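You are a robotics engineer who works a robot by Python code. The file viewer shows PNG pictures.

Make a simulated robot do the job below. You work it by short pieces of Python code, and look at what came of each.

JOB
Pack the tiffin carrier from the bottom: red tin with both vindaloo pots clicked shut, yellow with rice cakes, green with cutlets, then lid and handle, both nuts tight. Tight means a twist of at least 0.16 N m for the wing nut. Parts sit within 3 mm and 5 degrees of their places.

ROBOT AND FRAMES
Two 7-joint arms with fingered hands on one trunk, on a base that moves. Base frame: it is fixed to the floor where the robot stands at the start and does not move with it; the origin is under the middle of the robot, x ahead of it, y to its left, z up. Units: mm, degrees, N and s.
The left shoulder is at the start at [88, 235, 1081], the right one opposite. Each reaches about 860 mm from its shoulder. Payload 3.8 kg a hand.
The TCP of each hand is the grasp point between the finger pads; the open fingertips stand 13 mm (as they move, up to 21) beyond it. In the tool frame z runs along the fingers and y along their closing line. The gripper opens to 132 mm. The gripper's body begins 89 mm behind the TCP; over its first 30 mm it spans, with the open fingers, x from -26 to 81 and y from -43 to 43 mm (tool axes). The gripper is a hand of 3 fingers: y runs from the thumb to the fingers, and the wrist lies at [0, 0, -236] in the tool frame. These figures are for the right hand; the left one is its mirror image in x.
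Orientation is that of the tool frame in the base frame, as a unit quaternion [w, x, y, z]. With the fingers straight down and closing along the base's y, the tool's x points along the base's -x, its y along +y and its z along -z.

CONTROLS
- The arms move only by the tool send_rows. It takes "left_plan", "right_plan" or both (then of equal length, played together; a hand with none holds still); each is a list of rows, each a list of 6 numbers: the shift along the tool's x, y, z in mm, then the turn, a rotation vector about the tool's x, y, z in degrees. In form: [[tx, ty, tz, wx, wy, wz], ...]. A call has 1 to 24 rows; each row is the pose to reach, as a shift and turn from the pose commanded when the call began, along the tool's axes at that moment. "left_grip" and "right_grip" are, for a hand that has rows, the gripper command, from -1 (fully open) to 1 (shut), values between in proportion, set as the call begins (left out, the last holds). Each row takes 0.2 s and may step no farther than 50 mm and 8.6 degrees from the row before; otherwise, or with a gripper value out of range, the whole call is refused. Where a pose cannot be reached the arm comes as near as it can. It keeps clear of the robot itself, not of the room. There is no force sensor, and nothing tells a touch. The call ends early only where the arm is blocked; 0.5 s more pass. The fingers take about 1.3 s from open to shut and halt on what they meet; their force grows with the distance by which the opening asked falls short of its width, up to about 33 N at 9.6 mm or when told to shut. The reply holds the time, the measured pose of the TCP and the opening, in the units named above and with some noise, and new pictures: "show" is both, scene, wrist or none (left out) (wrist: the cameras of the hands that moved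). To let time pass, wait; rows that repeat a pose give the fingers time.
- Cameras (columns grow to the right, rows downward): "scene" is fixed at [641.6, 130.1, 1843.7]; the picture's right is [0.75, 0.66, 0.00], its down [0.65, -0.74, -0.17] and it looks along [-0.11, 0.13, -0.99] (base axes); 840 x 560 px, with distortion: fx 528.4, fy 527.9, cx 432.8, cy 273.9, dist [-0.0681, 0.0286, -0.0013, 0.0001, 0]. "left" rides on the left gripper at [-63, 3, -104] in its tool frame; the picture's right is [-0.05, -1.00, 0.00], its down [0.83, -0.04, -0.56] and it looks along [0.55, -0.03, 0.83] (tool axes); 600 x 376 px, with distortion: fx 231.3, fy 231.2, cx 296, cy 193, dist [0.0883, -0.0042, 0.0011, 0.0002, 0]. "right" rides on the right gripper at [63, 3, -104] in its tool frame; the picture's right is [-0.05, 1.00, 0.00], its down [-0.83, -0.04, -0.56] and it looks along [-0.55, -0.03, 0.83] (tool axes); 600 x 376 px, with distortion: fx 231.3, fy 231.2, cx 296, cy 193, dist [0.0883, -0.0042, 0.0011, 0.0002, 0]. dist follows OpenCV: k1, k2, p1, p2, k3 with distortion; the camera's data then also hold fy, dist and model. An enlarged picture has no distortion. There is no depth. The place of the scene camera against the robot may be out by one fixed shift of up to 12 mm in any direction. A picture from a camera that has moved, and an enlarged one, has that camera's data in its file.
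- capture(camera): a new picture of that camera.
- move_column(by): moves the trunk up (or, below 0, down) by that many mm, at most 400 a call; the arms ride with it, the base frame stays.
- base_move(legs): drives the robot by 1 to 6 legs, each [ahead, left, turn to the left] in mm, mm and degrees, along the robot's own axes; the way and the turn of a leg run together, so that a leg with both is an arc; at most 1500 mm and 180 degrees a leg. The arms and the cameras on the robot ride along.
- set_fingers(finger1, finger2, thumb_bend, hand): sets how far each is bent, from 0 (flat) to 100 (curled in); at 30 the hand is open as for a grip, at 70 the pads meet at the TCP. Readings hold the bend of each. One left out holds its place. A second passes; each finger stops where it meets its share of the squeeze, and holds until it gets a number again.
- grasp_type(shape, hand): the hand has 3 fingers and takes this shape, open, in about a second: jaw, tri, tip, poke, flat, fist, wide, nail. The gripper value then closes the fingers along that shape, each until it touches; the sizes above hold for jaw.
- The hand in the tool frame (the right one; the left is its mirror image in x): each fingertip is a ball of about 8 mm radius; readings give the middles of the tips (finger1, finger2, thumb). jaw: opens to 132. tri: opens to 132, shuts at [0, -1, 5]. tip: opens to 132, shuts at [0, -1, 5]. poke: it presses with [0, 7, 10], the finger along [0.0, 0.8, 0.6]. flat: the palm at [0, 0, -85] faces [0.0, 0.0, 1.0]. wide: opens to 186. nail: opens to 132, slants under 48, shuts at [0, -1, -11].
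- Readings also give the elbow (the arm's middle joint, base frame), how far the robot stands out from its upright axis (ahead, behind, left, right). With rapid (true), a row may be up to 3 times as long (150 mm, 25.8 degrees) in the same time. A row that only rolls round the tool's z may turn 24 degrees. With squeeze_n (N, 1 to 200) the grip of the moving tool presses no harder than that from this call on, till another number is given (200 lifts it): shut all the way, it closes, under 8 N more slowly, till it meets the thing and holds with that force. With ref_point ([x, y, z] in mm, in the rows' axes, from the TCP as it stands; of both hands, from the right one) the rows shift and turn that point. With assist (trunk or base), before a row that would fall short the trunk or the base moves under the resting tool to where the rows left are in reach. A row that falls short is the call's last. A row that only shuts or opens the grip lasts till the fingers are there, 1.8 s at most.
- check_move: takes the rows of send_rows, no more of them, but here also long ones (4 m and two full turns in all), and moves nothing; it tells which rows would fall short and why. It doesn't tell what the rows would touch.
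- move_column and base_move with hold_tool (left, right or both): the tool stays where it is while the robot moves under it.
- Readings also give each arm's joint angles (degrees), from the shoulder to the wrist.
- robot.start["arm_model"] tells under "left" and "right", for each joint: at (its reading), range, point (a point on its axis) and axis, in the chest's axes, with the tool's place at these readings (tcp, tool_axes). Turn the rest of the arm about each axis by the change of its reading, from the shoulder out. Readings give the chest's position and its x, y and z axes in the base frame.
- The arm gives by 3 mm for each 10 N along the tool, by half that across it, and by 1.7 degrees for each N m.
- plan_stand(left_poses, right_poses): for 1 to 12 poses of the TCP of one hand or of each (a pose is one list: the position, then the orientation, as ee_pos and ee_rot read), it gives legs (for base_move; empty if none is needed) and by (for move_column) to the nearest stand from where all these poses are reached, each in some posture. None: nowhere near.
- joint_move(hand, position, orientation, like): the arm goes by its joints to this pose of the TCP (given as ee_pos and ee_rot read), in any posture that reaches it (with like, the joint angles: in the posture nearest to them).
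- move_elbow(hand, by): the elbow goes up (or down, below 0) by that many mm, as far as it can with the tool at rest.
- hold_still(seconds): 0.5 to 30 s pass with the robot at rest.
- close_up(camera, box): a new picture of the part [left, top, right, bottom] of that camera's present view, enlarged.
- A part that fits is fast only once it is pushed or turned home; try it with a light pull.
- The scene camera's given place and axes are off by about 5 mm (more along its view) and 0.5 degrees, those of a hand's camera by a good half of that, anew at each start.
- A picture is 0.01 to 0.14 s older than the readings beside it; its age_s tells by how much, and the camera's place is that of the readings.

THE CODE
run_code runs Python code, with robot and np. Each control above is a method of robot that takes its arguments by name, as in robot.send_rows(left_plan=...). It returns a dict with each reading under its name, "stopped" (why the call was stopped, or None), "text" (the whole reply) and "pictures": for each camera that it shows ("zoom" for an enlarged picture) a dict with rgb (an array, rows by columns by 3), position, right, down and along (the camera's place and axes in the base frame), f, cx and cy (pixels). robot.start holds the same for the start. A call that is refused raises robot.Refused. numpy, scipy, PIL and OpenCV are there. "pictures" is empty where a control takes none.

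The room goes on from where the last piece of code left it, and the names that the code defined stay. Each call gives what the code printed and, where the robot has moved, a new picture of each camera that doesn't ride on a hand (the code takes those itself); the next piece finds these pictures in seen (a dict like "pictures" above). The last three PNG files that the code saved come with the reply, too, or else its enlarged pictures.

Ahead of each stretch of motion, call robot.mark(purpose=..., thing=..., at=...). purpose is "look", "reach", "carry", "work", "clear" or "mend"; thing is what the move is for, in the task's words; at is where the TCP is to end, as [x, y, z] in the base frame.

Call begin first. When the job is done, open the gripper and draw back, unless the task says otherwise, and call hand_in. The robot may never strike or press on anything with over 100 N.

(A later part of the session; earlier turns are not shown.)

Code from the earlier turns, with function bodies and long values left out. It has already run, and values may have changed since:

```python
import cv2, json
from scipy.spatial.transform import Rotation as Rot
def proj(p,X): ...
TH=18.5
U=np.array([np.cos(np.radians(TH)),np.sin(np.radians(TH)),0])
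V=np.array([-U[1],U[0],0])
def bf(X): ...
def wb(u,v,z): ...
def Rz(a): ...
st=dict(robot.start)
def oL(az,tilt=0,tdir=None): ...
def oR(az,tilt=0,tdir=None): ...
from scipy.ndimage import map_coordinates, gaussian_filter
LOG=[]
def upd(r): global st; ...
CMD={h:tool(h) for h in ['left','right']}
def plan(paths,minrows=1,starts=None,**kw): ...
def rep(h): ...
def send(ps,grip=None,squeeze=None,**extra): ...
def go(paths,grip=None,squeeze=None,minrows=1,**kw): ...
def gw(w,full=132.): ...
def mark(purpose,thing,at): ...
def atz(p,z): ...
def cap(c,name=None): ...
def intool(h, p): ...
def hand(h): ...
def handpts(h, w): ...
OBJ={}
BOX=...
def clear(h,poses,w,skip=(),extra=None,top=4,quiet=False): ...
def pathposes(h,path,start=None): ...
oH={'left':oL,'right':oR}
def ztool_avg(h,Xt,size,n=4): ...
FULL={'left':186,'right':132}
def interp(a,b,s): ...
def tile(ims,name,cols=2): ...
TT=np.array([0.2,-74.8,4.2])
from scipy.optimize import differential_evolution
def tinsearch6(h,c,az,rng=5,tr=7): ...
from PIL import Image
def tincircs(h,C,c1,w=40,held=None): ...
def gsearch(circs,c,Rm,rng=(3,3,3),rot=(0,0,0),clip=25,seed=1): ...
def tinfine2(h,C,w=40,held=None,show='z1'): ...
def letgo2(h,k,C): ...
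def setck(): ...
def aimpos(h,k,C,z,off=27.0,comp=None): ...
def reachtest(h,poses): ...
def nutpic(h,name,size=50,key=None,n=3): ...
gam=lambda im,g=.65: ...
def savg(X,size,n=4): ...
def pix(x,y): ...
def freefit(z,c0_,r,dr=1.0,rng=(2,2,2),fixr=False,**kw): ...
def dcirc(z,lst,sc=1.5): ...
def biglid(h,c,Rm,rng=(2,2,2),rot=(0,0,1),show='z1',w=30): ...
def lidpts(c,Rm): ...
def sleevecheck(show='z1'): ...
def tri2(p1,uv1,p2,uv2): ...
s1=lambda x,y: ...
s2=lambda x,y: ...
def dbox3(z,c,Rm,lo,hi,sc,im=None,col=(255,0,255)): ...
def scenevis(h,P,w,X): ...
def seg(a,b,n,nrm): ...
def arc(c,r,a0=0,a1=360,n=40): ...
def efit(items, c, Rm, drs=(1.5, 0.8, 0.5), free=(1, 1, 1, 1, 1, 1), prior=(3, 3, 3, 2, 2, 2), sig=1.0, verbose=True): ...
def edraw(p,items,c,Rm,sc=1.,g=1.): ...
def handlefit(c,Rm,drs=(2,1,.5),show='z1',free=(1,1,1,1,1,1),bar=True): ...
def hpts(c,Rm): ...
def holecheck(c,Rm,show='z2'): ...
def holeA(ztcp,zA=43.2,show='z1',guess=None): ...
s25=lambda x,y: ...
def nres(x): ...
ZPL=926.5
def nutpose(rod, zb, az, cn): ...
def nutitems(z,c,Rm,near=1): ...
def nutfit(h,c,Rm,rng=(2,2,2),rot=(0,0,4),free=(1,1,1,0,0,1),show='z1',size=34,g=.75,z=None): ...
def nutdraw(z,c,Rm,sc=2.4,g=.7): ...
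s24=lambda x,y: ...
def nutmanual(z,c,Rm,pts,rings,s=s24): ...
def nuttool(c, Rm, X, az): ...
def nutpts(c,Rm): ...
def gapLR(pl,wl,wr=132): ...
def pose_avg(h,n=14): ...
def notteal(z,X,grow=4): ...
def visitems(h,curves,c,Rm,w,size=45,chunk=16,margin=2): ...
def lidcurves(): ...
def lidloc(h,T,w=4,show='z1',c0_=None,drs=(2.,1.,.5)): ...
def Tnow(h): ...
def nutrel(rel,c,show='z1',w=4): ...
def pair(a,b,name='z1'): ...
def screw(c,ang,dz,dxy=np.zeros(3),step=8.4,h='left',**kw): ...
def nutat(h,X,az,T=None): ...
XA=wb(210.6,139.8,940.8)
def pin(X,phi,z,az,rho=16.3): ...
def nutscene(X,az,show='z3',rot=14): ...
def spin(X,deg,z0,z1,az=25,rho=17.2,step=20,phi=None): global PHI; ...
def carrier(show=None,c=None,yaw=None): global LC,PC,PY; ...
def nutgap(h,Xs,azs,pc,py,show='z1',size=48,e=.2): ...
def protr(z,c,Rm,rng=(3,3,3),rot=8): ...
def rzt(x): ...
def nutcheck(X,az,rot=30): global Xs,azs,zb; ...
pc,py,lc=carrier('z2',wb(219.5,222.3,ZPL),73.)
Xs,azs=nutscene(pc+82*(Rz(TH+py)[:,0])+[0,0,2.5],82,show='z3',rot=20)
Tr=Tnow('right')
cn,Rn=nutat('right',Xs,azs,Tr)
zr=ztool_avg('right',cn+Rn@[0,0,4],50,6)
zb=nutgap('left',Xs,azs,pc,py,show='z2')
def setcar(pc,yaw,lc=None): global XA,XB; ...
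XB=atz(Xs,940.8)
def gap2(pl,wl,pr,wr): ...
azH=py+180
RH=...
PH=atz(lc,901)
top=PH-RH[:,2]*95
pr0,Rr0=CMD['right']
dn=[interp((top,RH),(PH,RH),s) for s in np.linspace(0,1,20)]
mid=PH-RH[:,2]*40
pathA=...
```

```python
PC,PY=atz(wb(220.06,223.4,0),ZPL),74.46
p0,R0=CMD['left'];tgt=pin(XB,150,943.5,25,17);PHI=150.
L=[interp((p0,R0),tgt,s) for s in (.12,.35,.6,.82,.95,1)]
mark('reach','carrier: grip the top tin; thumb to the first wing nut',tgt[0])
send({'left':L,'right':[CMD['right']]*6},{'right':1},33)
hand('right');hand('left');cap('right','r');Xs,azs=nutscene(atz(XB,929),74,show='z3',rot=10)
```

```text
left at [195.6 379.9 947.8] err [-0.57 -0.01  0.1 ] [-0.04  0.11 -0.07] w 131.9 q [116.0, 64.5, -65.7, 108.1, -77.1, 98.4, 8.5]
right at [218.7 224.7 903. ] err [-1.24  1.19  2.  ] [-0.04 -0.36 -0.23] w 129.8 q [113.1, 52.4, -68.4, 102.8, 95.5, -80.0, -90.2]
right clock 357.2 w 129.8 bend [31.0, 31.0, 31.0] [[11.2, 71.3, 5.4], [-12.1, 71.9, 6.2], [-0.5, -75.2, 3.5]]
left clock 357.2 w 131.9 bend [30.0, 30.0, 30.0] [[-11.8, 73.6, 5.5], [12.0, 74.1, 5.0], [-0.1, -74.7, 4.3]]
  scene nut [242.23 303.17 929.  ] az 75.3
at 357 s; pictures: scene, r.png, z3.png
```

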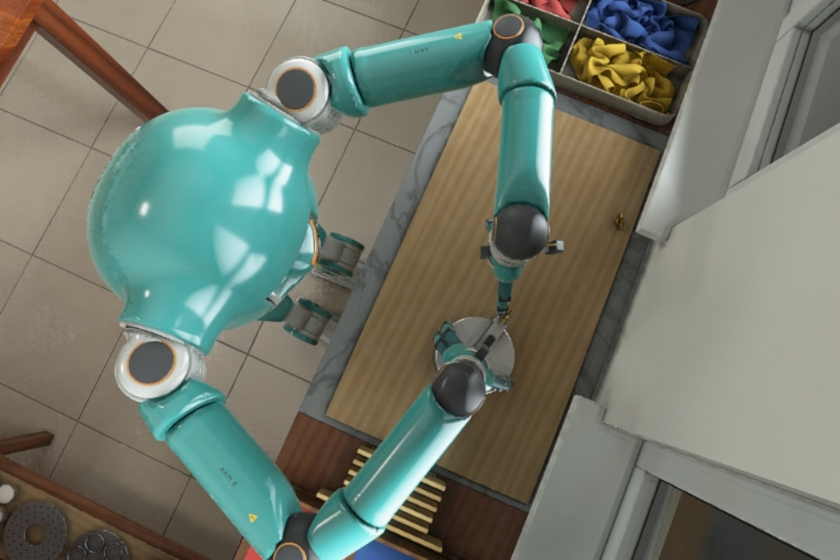

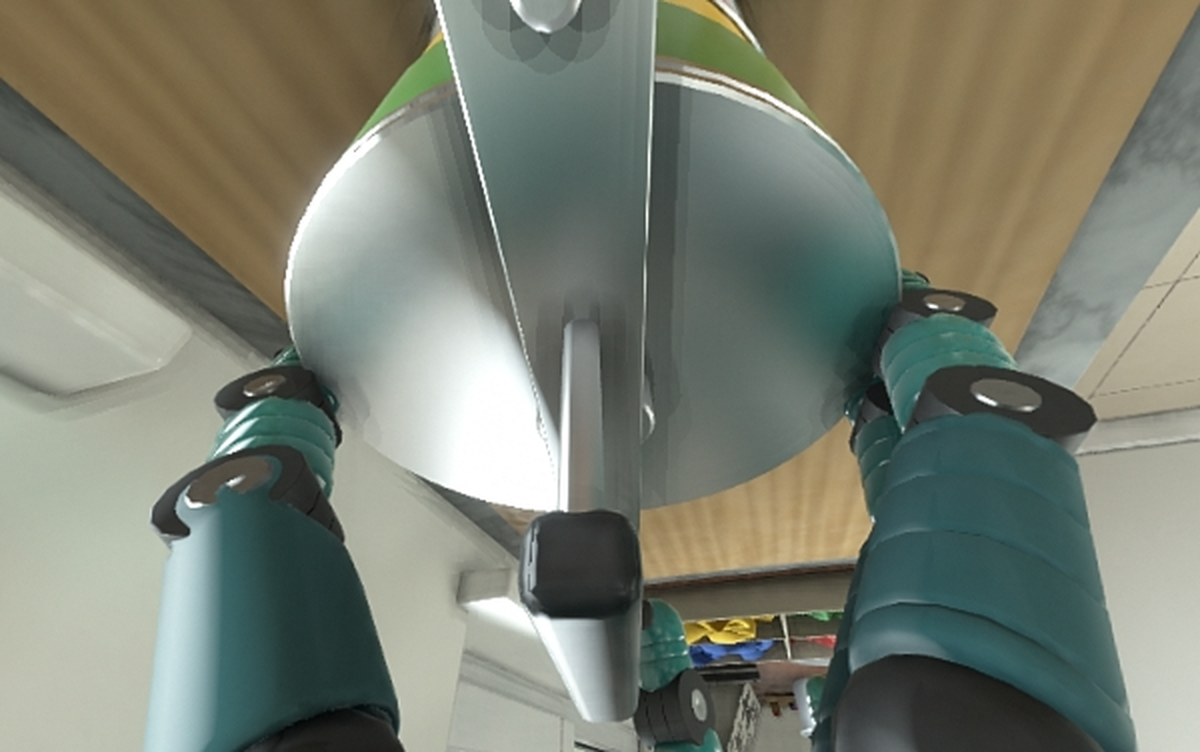

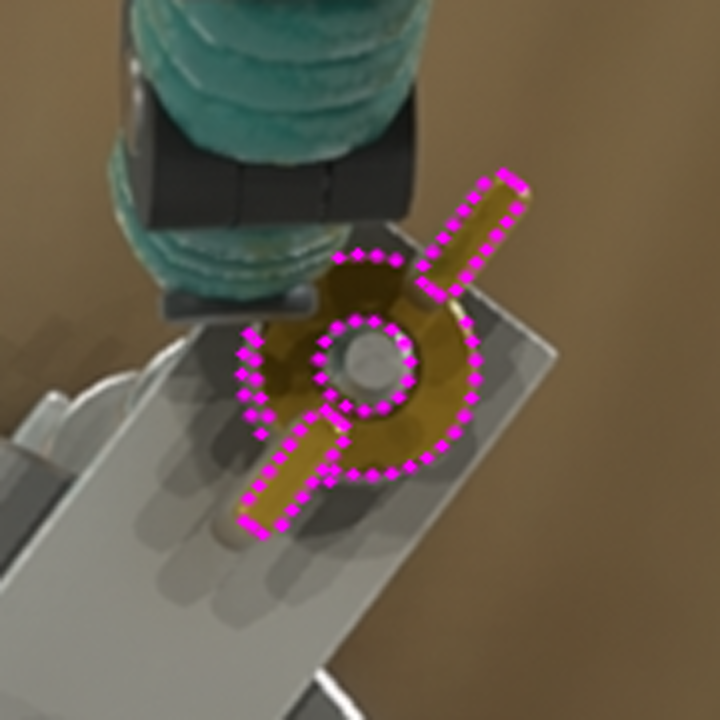

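```python
XB=wb(242.4,303.2,940.8);yv=oL(25)[:,1]
rows=spin(XB+1.7*yv,360,943.5,942.8,rho=16.3,step=20)
mark('work','first wing nut: spin it down with the thumb',rows[-1][0])
send({'left':rows});hand('left');hand('right');rep('right')
def nutcheck(X,az,rot=40,h='left'):
    global Xs,azs,zb
    Xs,azs=nutscene(X,az,show='z3',rot=rot);T=Tnow(h);cn,Rn=nutat(h,Xs,azs,T);z=ztool_avg(h,cn+Rn@[0,0,7],36,4);hh,im=protr(z,cn,Rn,(2.5,2.5,2),5);tile([im],'z1',1);return hh
h_=nutcheck(atz(XB,928),115)
```

```text
left at [200.6 385.9 944.6] err [ 2.64  6.32 -2.4 ] [0.85 0.34 2.66] w 132.0 q [115.3, 64.3, -65.4, 107.4, -78.0, 99.4, 10.4]
left clock 361.3 w 132.0 bend [30.0, 30.0, 25.0] [[-11.8, 73.6, 5.5], [12.0, 74.1, 5.0], [-0.5, -83.7, 0.1]]
right clock 361.3 w 126.5 bend [32.0, 34.0, 31.0] [[12.3, 70.1, 5.3], [-12.2, 67.9, 6.4], [-0.1, -74.1, 3.8]]
right at [217.2 221.9 904.2] err [-1.84 -1.91  3.2 ] [-0.26 -1.1   0.98] w 126.5 q [113.5, 52.5, -68.3, 103.4, 95.4, -80.3, -90.9]
  scene nut [239.99 303.83 928.  ] az 108.5
  nut in tool [  4.37 -90.43  14.04] up [-0.006, 0.015, -1.0] x az 95.5 | board [230.39 296.96 932.96] az 109.5 up [-0.001, 0.016, 1.0] score 1.16
  rod top above nut base 12.35 r 2.0 dx -0.3 score 1.61
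at 361 s; pictures: scene, z3.png, z1.png
```

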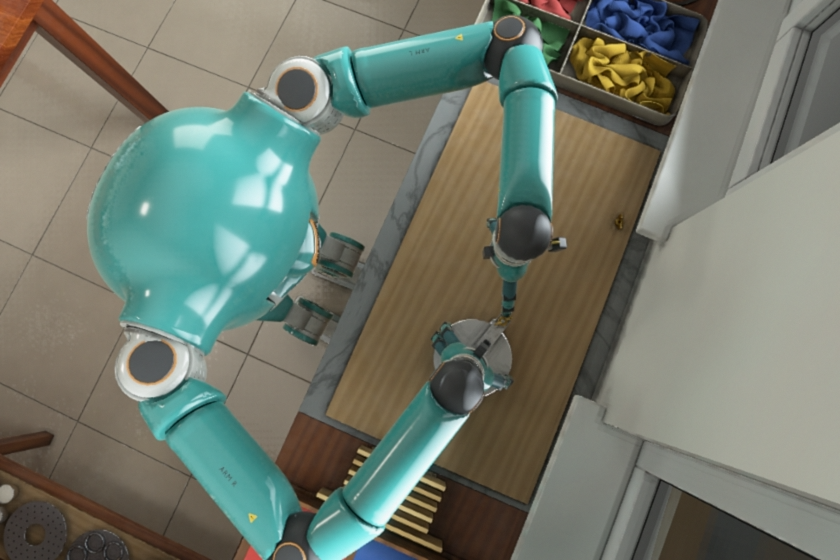

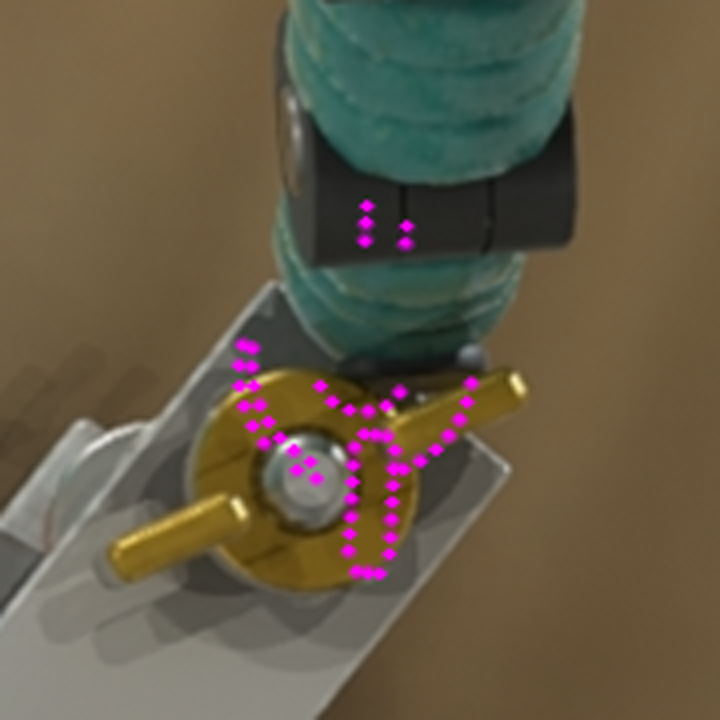

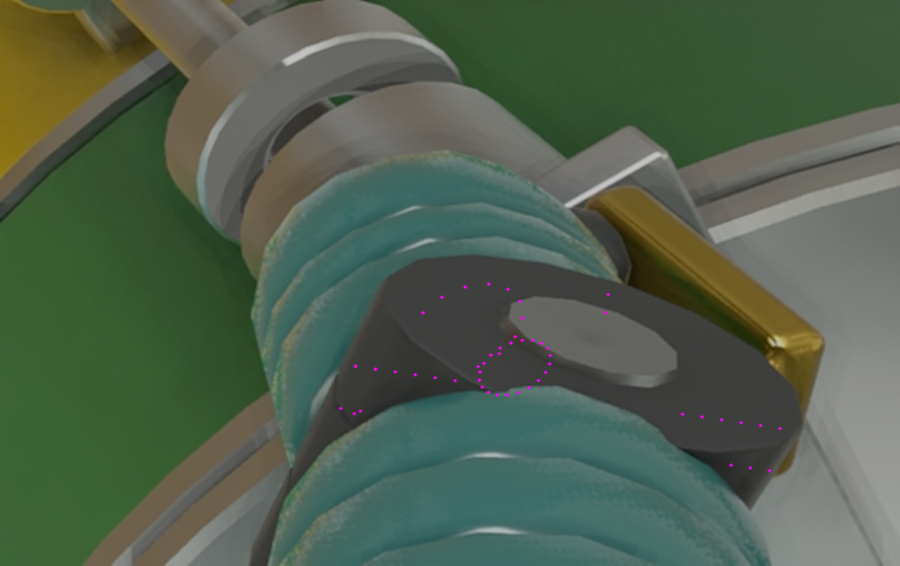

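```python
Xs,azs=nutscene(wb(236.5,295.8,928.6),44,show='z3',rot=15)
T=Tnow('left');Tr=Tnow('right');print('left',bf(T[0]),np.degrees(Rot.from_matrix(T[1]@CMD['left'][1].T).as_rotvec()),'ball',bf(T[0]+T[1]@np.array(st['left_fingertips'][2])),'cmd ball',bf(CMD['left'][0]+CMD['left'][1]@TT))
pl=cap('left');pr=cap('right');zs=savg(atz(PC,920)+30*V,190,3)
cn,Rn=nutat('right',Xs,azs,Tr);zr=ztool_avg('right',cn+Rn@[0,0,6],90,4)
cn,Rn=nutat('left',Xs,azs,T);zl=ztool_avg('left',cn+Rn@[0,0,-10],90,4)
f=lambda z,g=.8:cv2.resize(gam(z['rgb'],g),(900,564),interpolation=cv2.INTER_CUBIC)
tile([f(pl),f(pr),f(zl,.7),f(zr,.9)],'z1',2);Image.fromarray(cv2.resize(zs['rgb'],None,fx=1.5,fy=1.5,interpolation=cv2.INTER_CUBIC)).save('z2.png');print(LOG[-1].keys())
```

```text
scene nut [239.4  294.54 928.6 ] az 46.4
left [200.27 385.27 945.62] [0.83 0.36 2.59] ball [239.47 311.33 944.3 ] cmd ball [227.57 312.89 942.8 ]
dict_keys(['stopped', 'text', 'clock', 'left_ee_pos', 'left_ee_rot', 'left_width', 'left_shape', 'left_bend', 'left_fingertips', 'left_joint angles', 'left_elbow', 'right_ee_pos', 'right_ee_rot', 'right_width', 'right_shape', 'right_bend', 'right_fingertips', 'right_joint angles', 'right_elbow', "left joints allow a turn about the tool's z of", 'trunk travel left (down, up)', 'robot x, y, heading', 'stands out', 'chest position', 'chest axes'])
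at 361 s; pictures: z3.png, z1.png, z2.png
```

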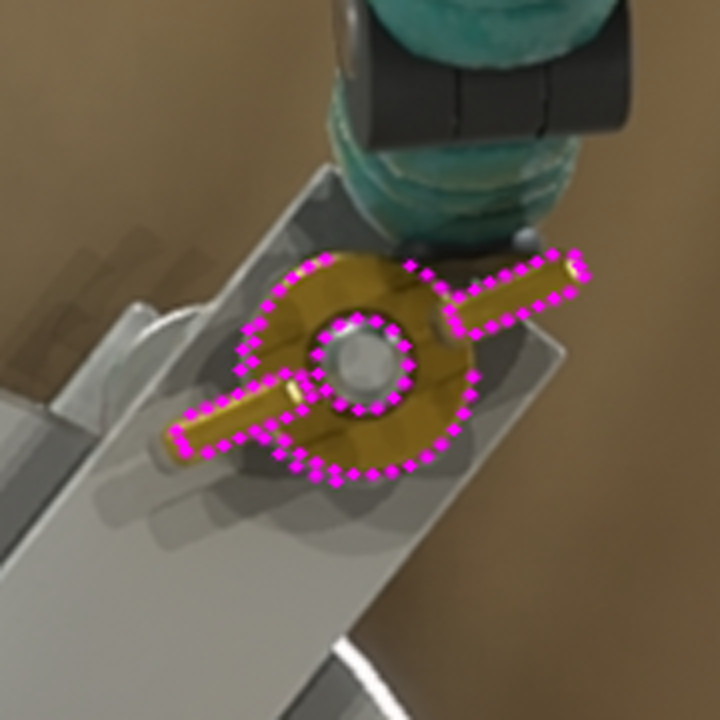

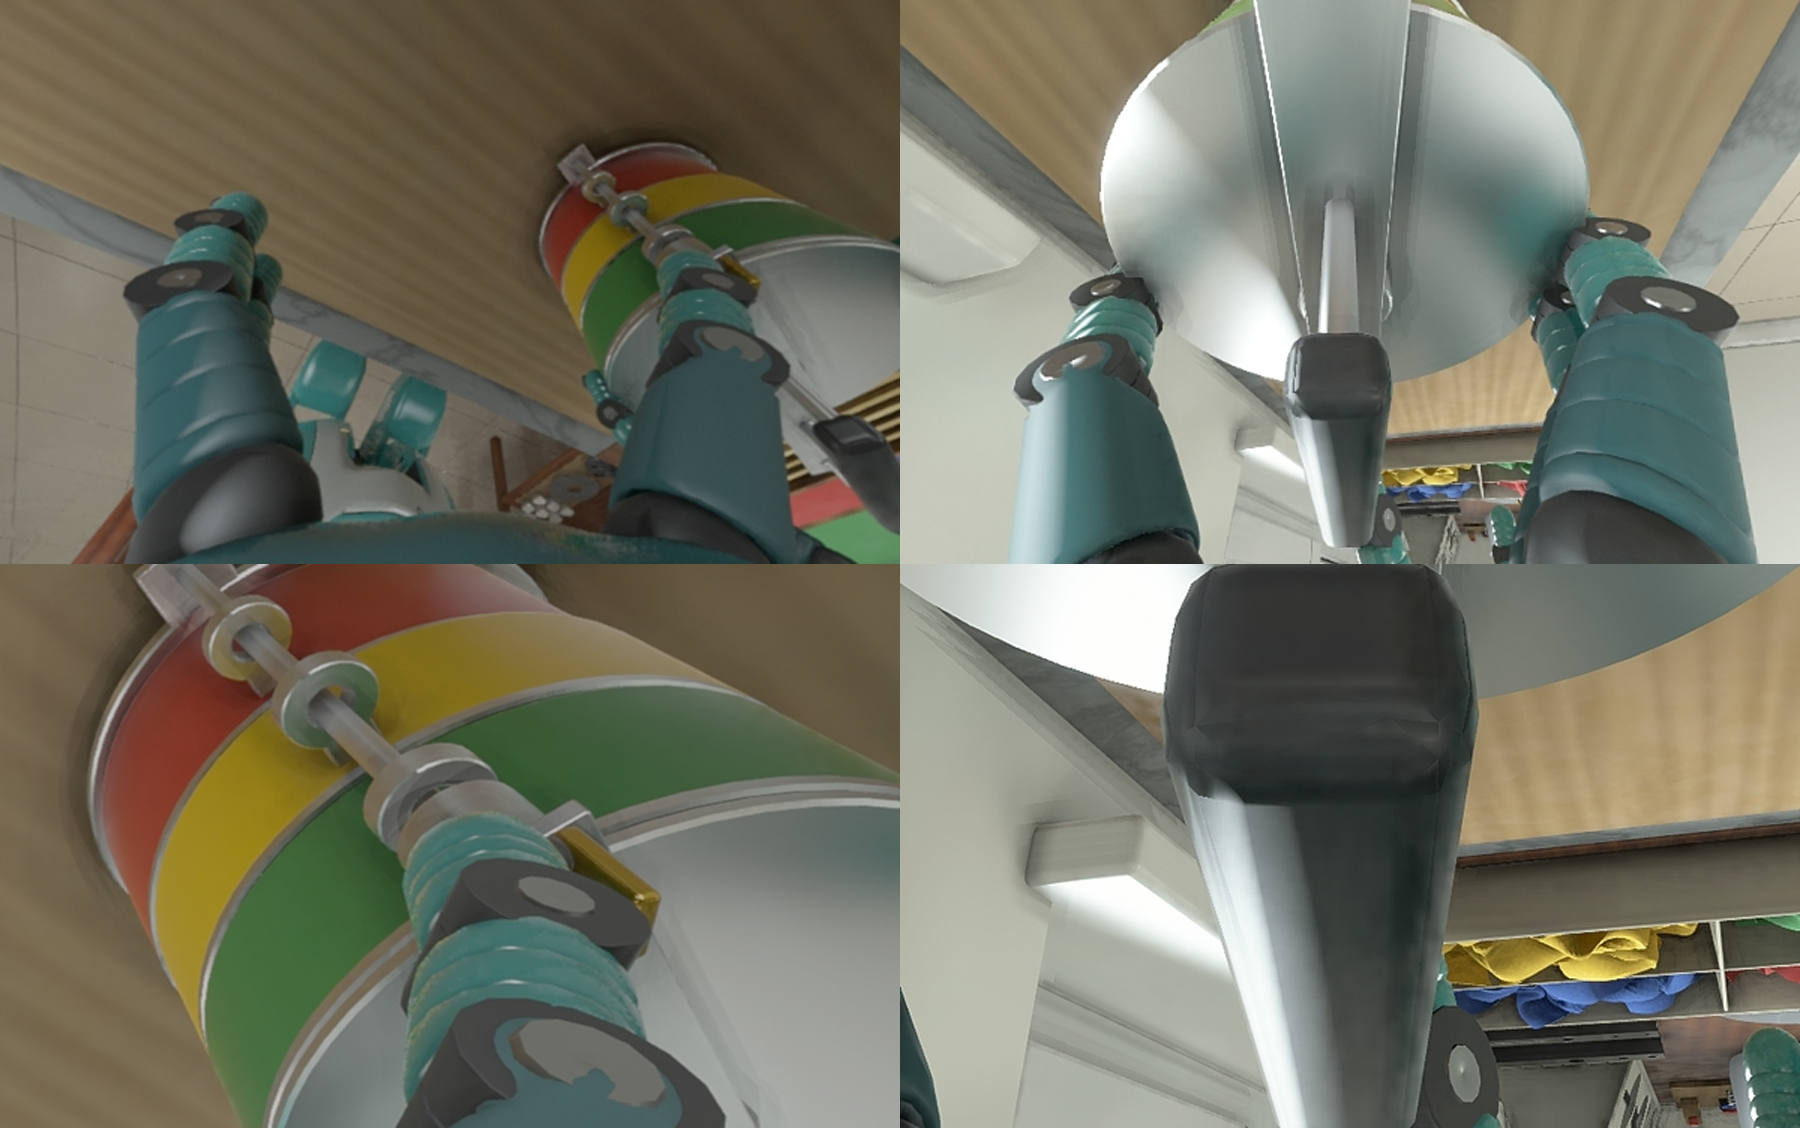

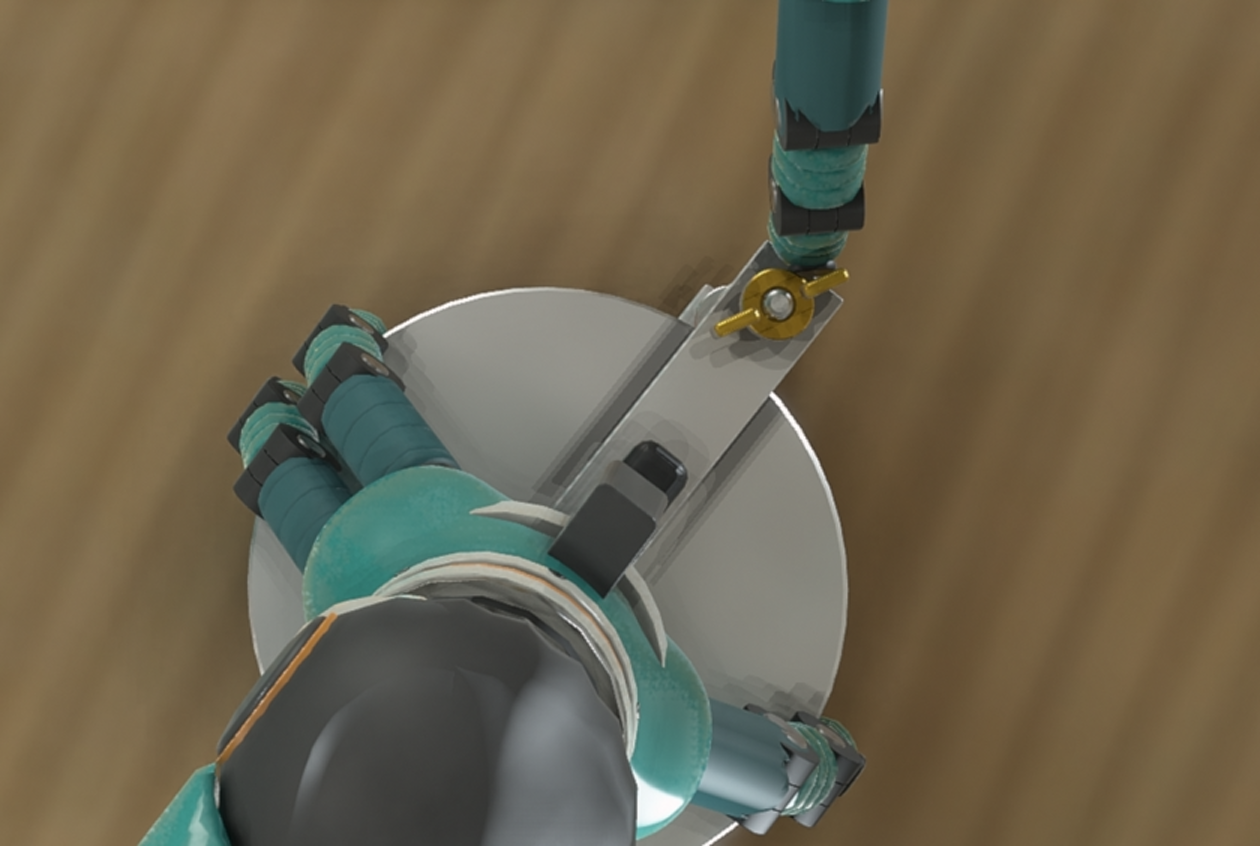

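```python
def stackfit(c,R,show='z1',wide=True,cams=('left','right','scene')):
    # whole carrier: c = lid centre (top), R = its axes; rims of lid, tins and base
    zs={}
    for h in cams:
        if h=='scene': zs[h]=savg(c,200,3)
        else:
            T=Tnow(h);p=dict(intool(h,cap(h)));p['rgb']=np.mean([cap(h)['rgb'] for i in range(4)],0).astype(np.uint8)
            for k in('right','down','along'): p[k]=T[1]@np.array(p[k])
            p['position']=T[0]+T[1]@np.array(p['position']);zs[h]=p
    def items(c,R):
        it=[]
        for h,z in zs.items():
            o=R.T@(np.array(z['position'])-c);a=np.degrees(np.arctan2(o[1],o[0]));d=np.hypot(o[0],o[1]);cs=[arc((0,0,-.4),68,0,360,140)]
            if d>80:
                w=np.degrees(np.arccos(68/d))*.95;cs+=[arc((0,0,zz),68,a-w,a+w,50) for zz in(-46.5,-89,-150)]
            for P,N in cs:
                uv=proj(z,c+P@R.T);H_,W_=z['rgb'].shape[:2];k=(uv[:,0]>3)&(uv[:,0]<W_-4)&(uv[:,1]>3)&(uv[:,1]<H_-4)&(abs(P[:,1])>13)
                if k.sum()>3: it.append((z,P[k],N[k],0))
        return it
    Gs={id(z):np.sqrt(np.minimum(np.sqrt(sum((q**2).sum(2) for q in np.gradient(gaussian_filter(z['rgb'].astype(float),(1.,1.,0)),axis=(0,1)))),14)) for z in zs.values()}
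    it=items(c,R);mk=lambda x:(c+x[:3],R@Rot.from_rotvec(np.radians([x[3],x[4],0])).as_matrix())
    def f(x):
        cc,RR=mk(x);return -sum(map_coordinates(Gs[id(q[0])],proj(q[0],cc+q[1]@RR.T)[:,::-1].T,order=1).sum() for q in it)
    k=1 if wide else .3;s=differential_evolution(f,[(-8*k,8*k)]*2+[(-3*k,9*k),(-6*k,6*k),(-7*k,7*k)],seed=1,popsize=25,maxiter=200,tol=1e-4,polish=False);c1,R1=mk(s.x);it=items(c1,R1)
    print('  lid centre',bf(c1),'up (board)',(Rz(-TH)@R1[:,2]).round(3).tolist(),'tilt',round(np.degrees(np.arccos(R1[2,2])),2),'base centre',bf(c1-152.5*R1[:,2]))
    if show: tile([cv2.resize(edraw(z,[q for q in it if q[0] is z],c1,R1,2,.8),(1000,int(1000*z['rgb'].shape[0]/z['rgb'].shape[1])),interpolation=cv2.INTER_AREA) for z in zs.values()],show,2)
    return c1,R1
cS,RS=stackfit(wb(217.5,217,910),Rz(TH+74.5))
```

```text
lid centre [216.51 216.71 913.59] up (board) [-0.028, -0.043, 0.999] tilt 2.94 base centre [220.73 223.3  761.29]
at 361 s; pictures: z1.png
```

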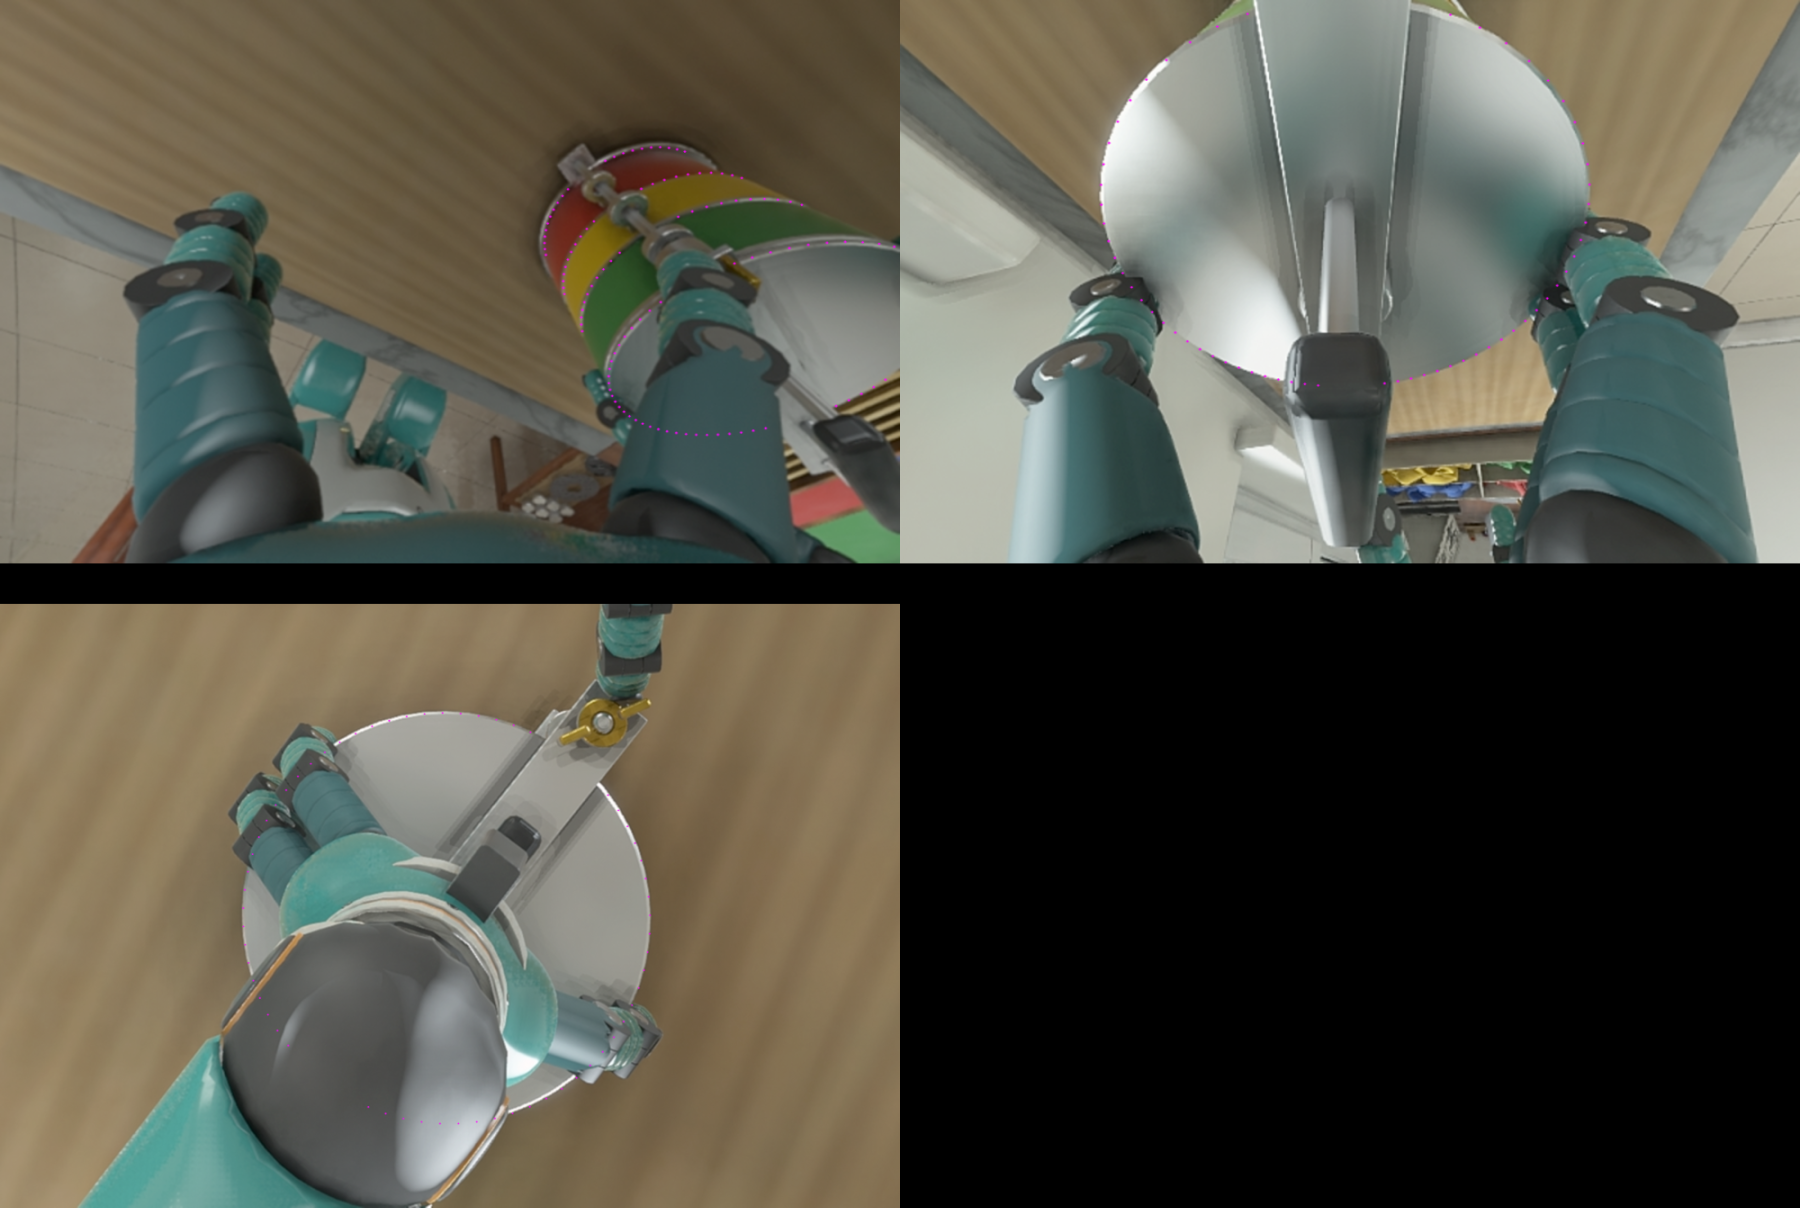

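```python
Rl=oL(25);rows=[(wb(*q)-Rl@TT,Rl) for q in((231,315.5,944),(235,319,946),(238.5,323,949),(241,327,954),(242,330,960))]
mark('mend','first wing nut: take the thumb off so the carrier stands flat',rows[-1][0])
send({'left':rows});hand('left');hand('right');rep('right')
cS,RS=stackfit(wb(219.5,222,910),Rz(TH+74.5),show='z2')
h_=nutcheck(wb(242,302.5,928.7),46,rot=15)
```

```text
left at [212.  398.2 962.5] err [ 1.28  0.81 -1.7 ] [-0.04  0.11  0.04] w 132.0 q [116.0, 65.8, -64.0, 104.7, -76.7, 100.9, 4.4]
left clock 363.4 w 132.0 bend [30.0, 30.0, 29.0] [[-11.8, 73.6, 5.5], [12.0, 74.1, 5.0], [0.1, -75.0, 4.6]]
right clock 363.4 w 125.9 bend [32.0, 33.0, 32.0] [[12.3, 70.1, 5.3], [-12.2, 67.9, 6.4], [-1.0, -72.8, 3.8]]
right at [219.2 225.3 902.7] err [-1.04  1.99  1.7 ] [-0.1  -0.7   0.46] w 125.9 q [113.4, 51.9, -68.5, 102.6, 95.2, -79.9, -90.5]
  lid centre [218.58 221.18 910.51] up (board) [-0.025, -0.014, 1.0] tilt 1.67 base centre [222.44 223.39 758.07]
  scene nut [244.85 300.3  928.7 ] az 45.1
  nut in tool [  8.91 -99.61  30.46] up [0.001, 0.001, -1.0] x az 163.0 | board [244.59 303.83 933.74] az 42.0 up [-0.001, 0.001, 1.0] score 1.61
  rod top above nut base 15.5 r 2.0 dx -0.3 score 1.82
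at 363 s; pictures: scene, z2.png, z3.png, z1.png
```

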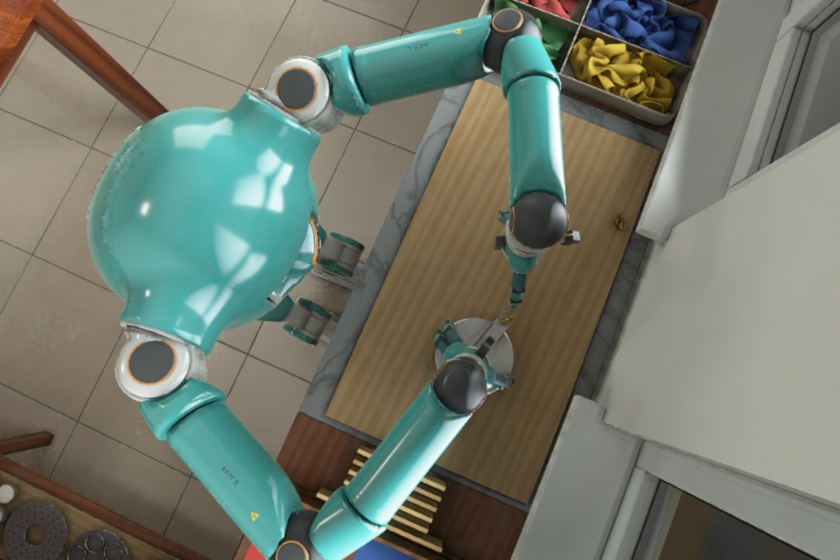

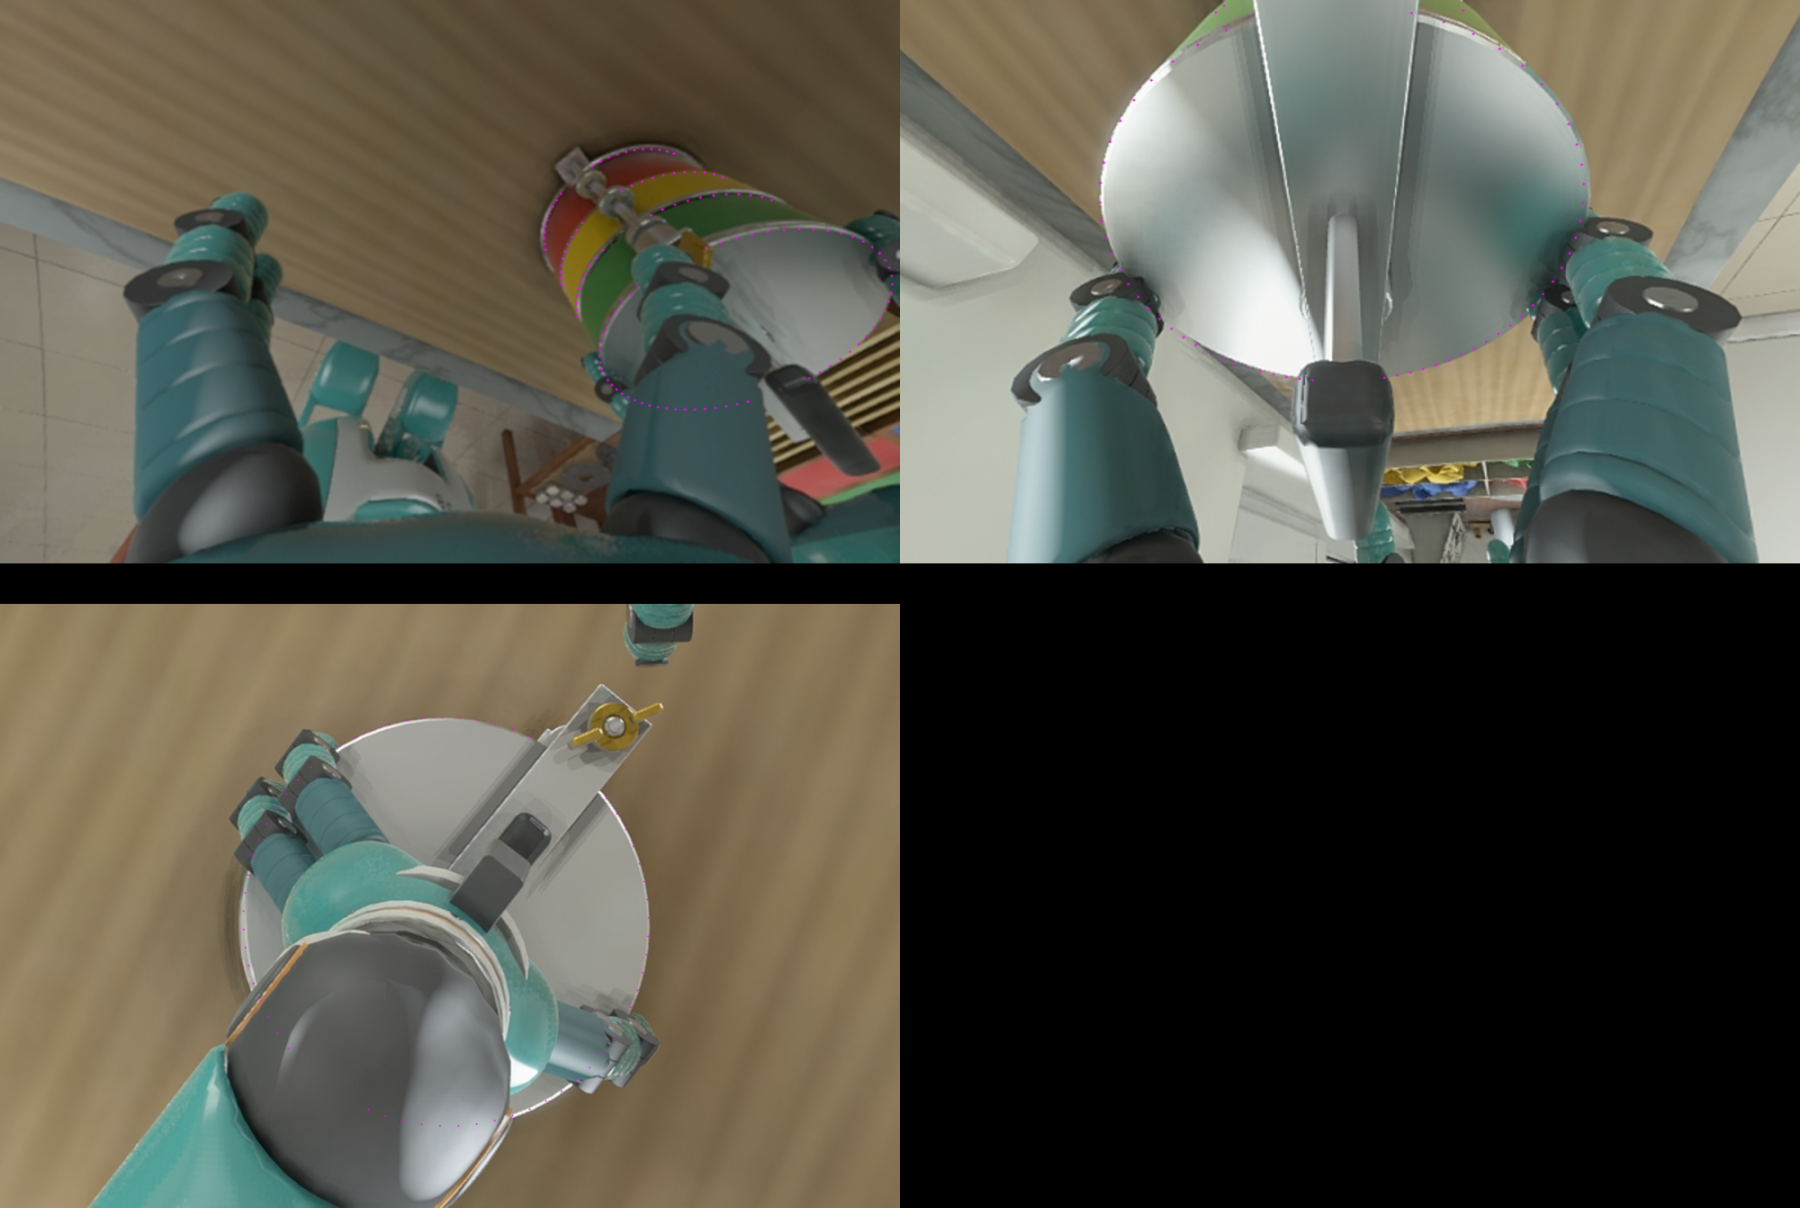

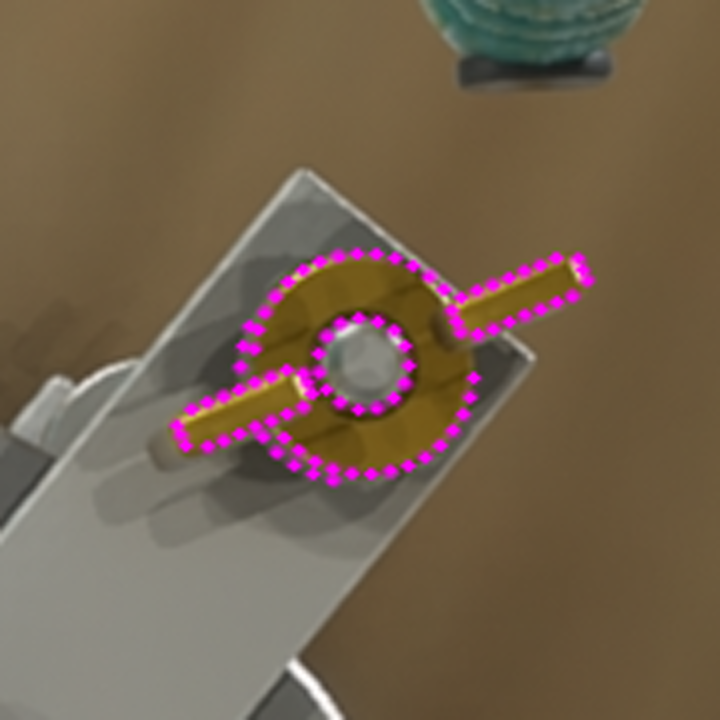

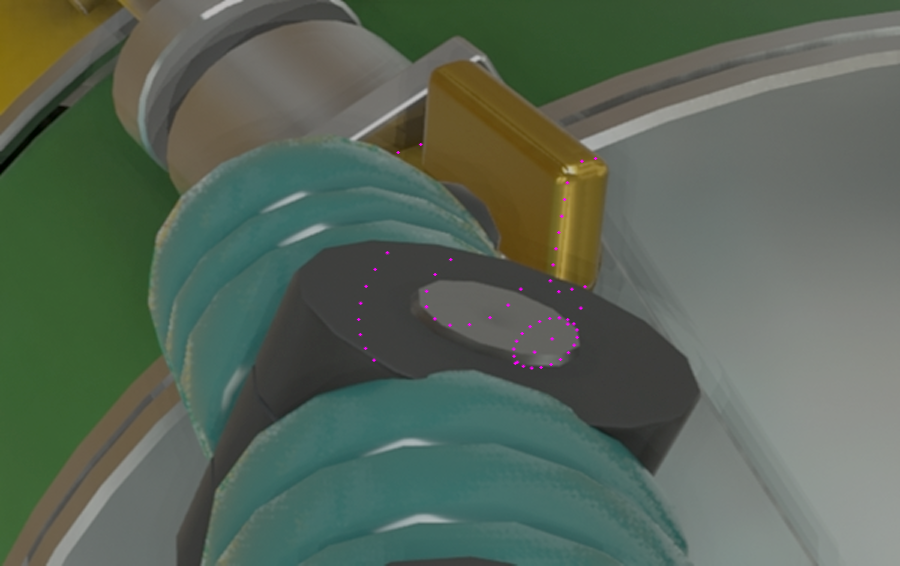

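```python
XB=wb(244.8,300.6,940.8);lc=wb(219.3,222.0,910);py=72.0;pc=XB-82*Rz(TH+py)[:,0];setcar(pc,py,lc);OBJ['nut1']=(XB,16,929,947,None)
def spanner(X,zb,az,lean_=0,ldir=None,c=(-6,0,19.3),h='left'):
    R=oH[h](az,lean_,ldir) if lean_ else oH[h](az);m=np.array([c[0],c[1],4.6]);return atz(X,zb+c[2]-4.6)-R@m,R
for ln in (0,5,9):
    print('lean',ln,[(a,round(float(min(v for k,v in clear('left',[spanner(XB,928.7,a,ln,py+180)],w,skip=('nut1','rodBt'),quiet=True) if k[:3] in('bar','pos'))),1),gap2(spanner(XB,928.7,a,ln,py+180),w,CMD['right'],136)) for a,w in((45,12),(30,12),(20,11),(10,11),(0,11))])
print((Rz(-TH)@spanner(XB,928.7,30,9,py+180)[1][:,2]).round(2))
hov=spanner(XB,928.7+22,30,4,py+180);p0,R0=CMD['left']
pathL=[(atz((p0+hov[0])/2,hov[0][2]+3),interp((p0,R0),hov,.5)[1],60),hov];ps=plan({'left':pathL},8);print(len(ps['left']))
print([(round(float(clear('left',[p],max(13,132-22*i),quiet=True)[0][1]),1),gap2(p,max(13,132-22*i),CMD['right'],150)) for i,p in enumerate(ps['left'])])
```

```text
lean 0 [(45, 21.5, 22), (30, 12.2, 18), (20, 5.5, 16), (10, -1.6, 15), (0, -8.1, 15)]
lean 5 [(45, 22.2, 32), (30, 13.0, 28), (20, 6.7, 27), (10, -0.2, 25), (0, -6.3, 23)]
lean 9 [(45, 22.4, 40), (30, 13.8, 36), (20, 7.8, 34), (10, 1.4, 30), (0, -3.9, 27)]
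[-0.05 -0.15 -0.99]
8
[(7.5, 84), (8.5, 73), (10.9, 58), (12.1, 47), (12.2, 40), (11.8, 35), (10.2, 31), (9.0, 29)]
at 363 s; pictures: none, as the robot has not moved
```

```python
hov=spanner(XB,928.7+20,30,3,py+180);pathL=[(atz((p0+hov[0])/2,hov[0][2]+5),interp((p0,R0),hov,.5)[1],60),hov];ps=plan({'left':pathL},8);ps['right']=[CMD['right']]*len(ps['left'])
mark('reach','first wing nut: fingers to its wings for tightening',spanner(XB,928.7,30,3,py+180)[0])
send(ps,{'left':gw(13,186),'right':gw(148,186)},33);hand('left');hand('right')
cS,RS=stackfit(wb(221,223,910),Rz(TH+72),show='z2',wide=False)
T=Tnow('left');cn,Rn=nutat('left',wb(245,302,928.7),45,T);cn,Rn,im=nutfit('left',cn,Rn,rng=(5,5,1.5),rot=(0,0,6),show=None,size=44,z=ztool_avg('left',cn+Rn@[0,0,8],48,4));z=ztool_avg('left',cn+Rn@[0,0,7],44,4);hh,im=protr(z,cn,Rn,(1,1,1),3);tile([im],'z1',1);print(bf(T[0]+T[1]@cn),T[0]-CMD['left'][0])
```

```text
left at [241.6 297.5 968.6] err [1.93 0.35 0.37] [ 0.08  0.09 -0.09] w 13.6 q [119.9, 49.3, -66.1, 88.9, -78.6, 99.5, 10.3]
right at [218.8 222.9 902.5] err [-0.64 -0.41  1.5 ] [ 0.05 -0.29 -0.14] w 149.9 q [112.5, 52.2, -68.7, 102.7, 95.3, -79.6, -90.4]
left clock 366.1 w 13.6 bend [69.0, 69.0, 66.0] [[-12.4, 10.9, 4.0], [11.9, 11.2, 4.4], [0.0, -12.7, 2.5]]
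right clock 366.1 w 149.9 bend [23.0, 23.0, 21.0] [[12.5, 81.4, 0.8], [-12.4, 83.0, 0.9], [-0.3, -82.9, -1.5]]
  lid centre [219.28 221.05 910.79] up (board) [-0.01, -0.012, 1.0] tilt 0.89 base centre [220.84 222.83 758.31]
  nut in tool [-6.37  1.49 37.8 ] up [0.039, -0.033, -0.999] x az 164.4 | board [243.83 300.42 930.18] az 45.6 up [-0.001, 0.002, 1.0] score 2.69
  nut in tool [-6.37  1.48 37.69] up [0.039, -0.033, -0.999] x az 164.4 | board [243.84 300.42 930.29] az 45.6 up [-0.001, 0.002, 1.0] score 2.67
  rod top above nut base 7.1 r 1.6 dx -0.15 score 2.26
[245.67 300.32 930.91] [1.83 0.45 0.73]
at 366 s; pictures: scene, z2.png, z1.png
```

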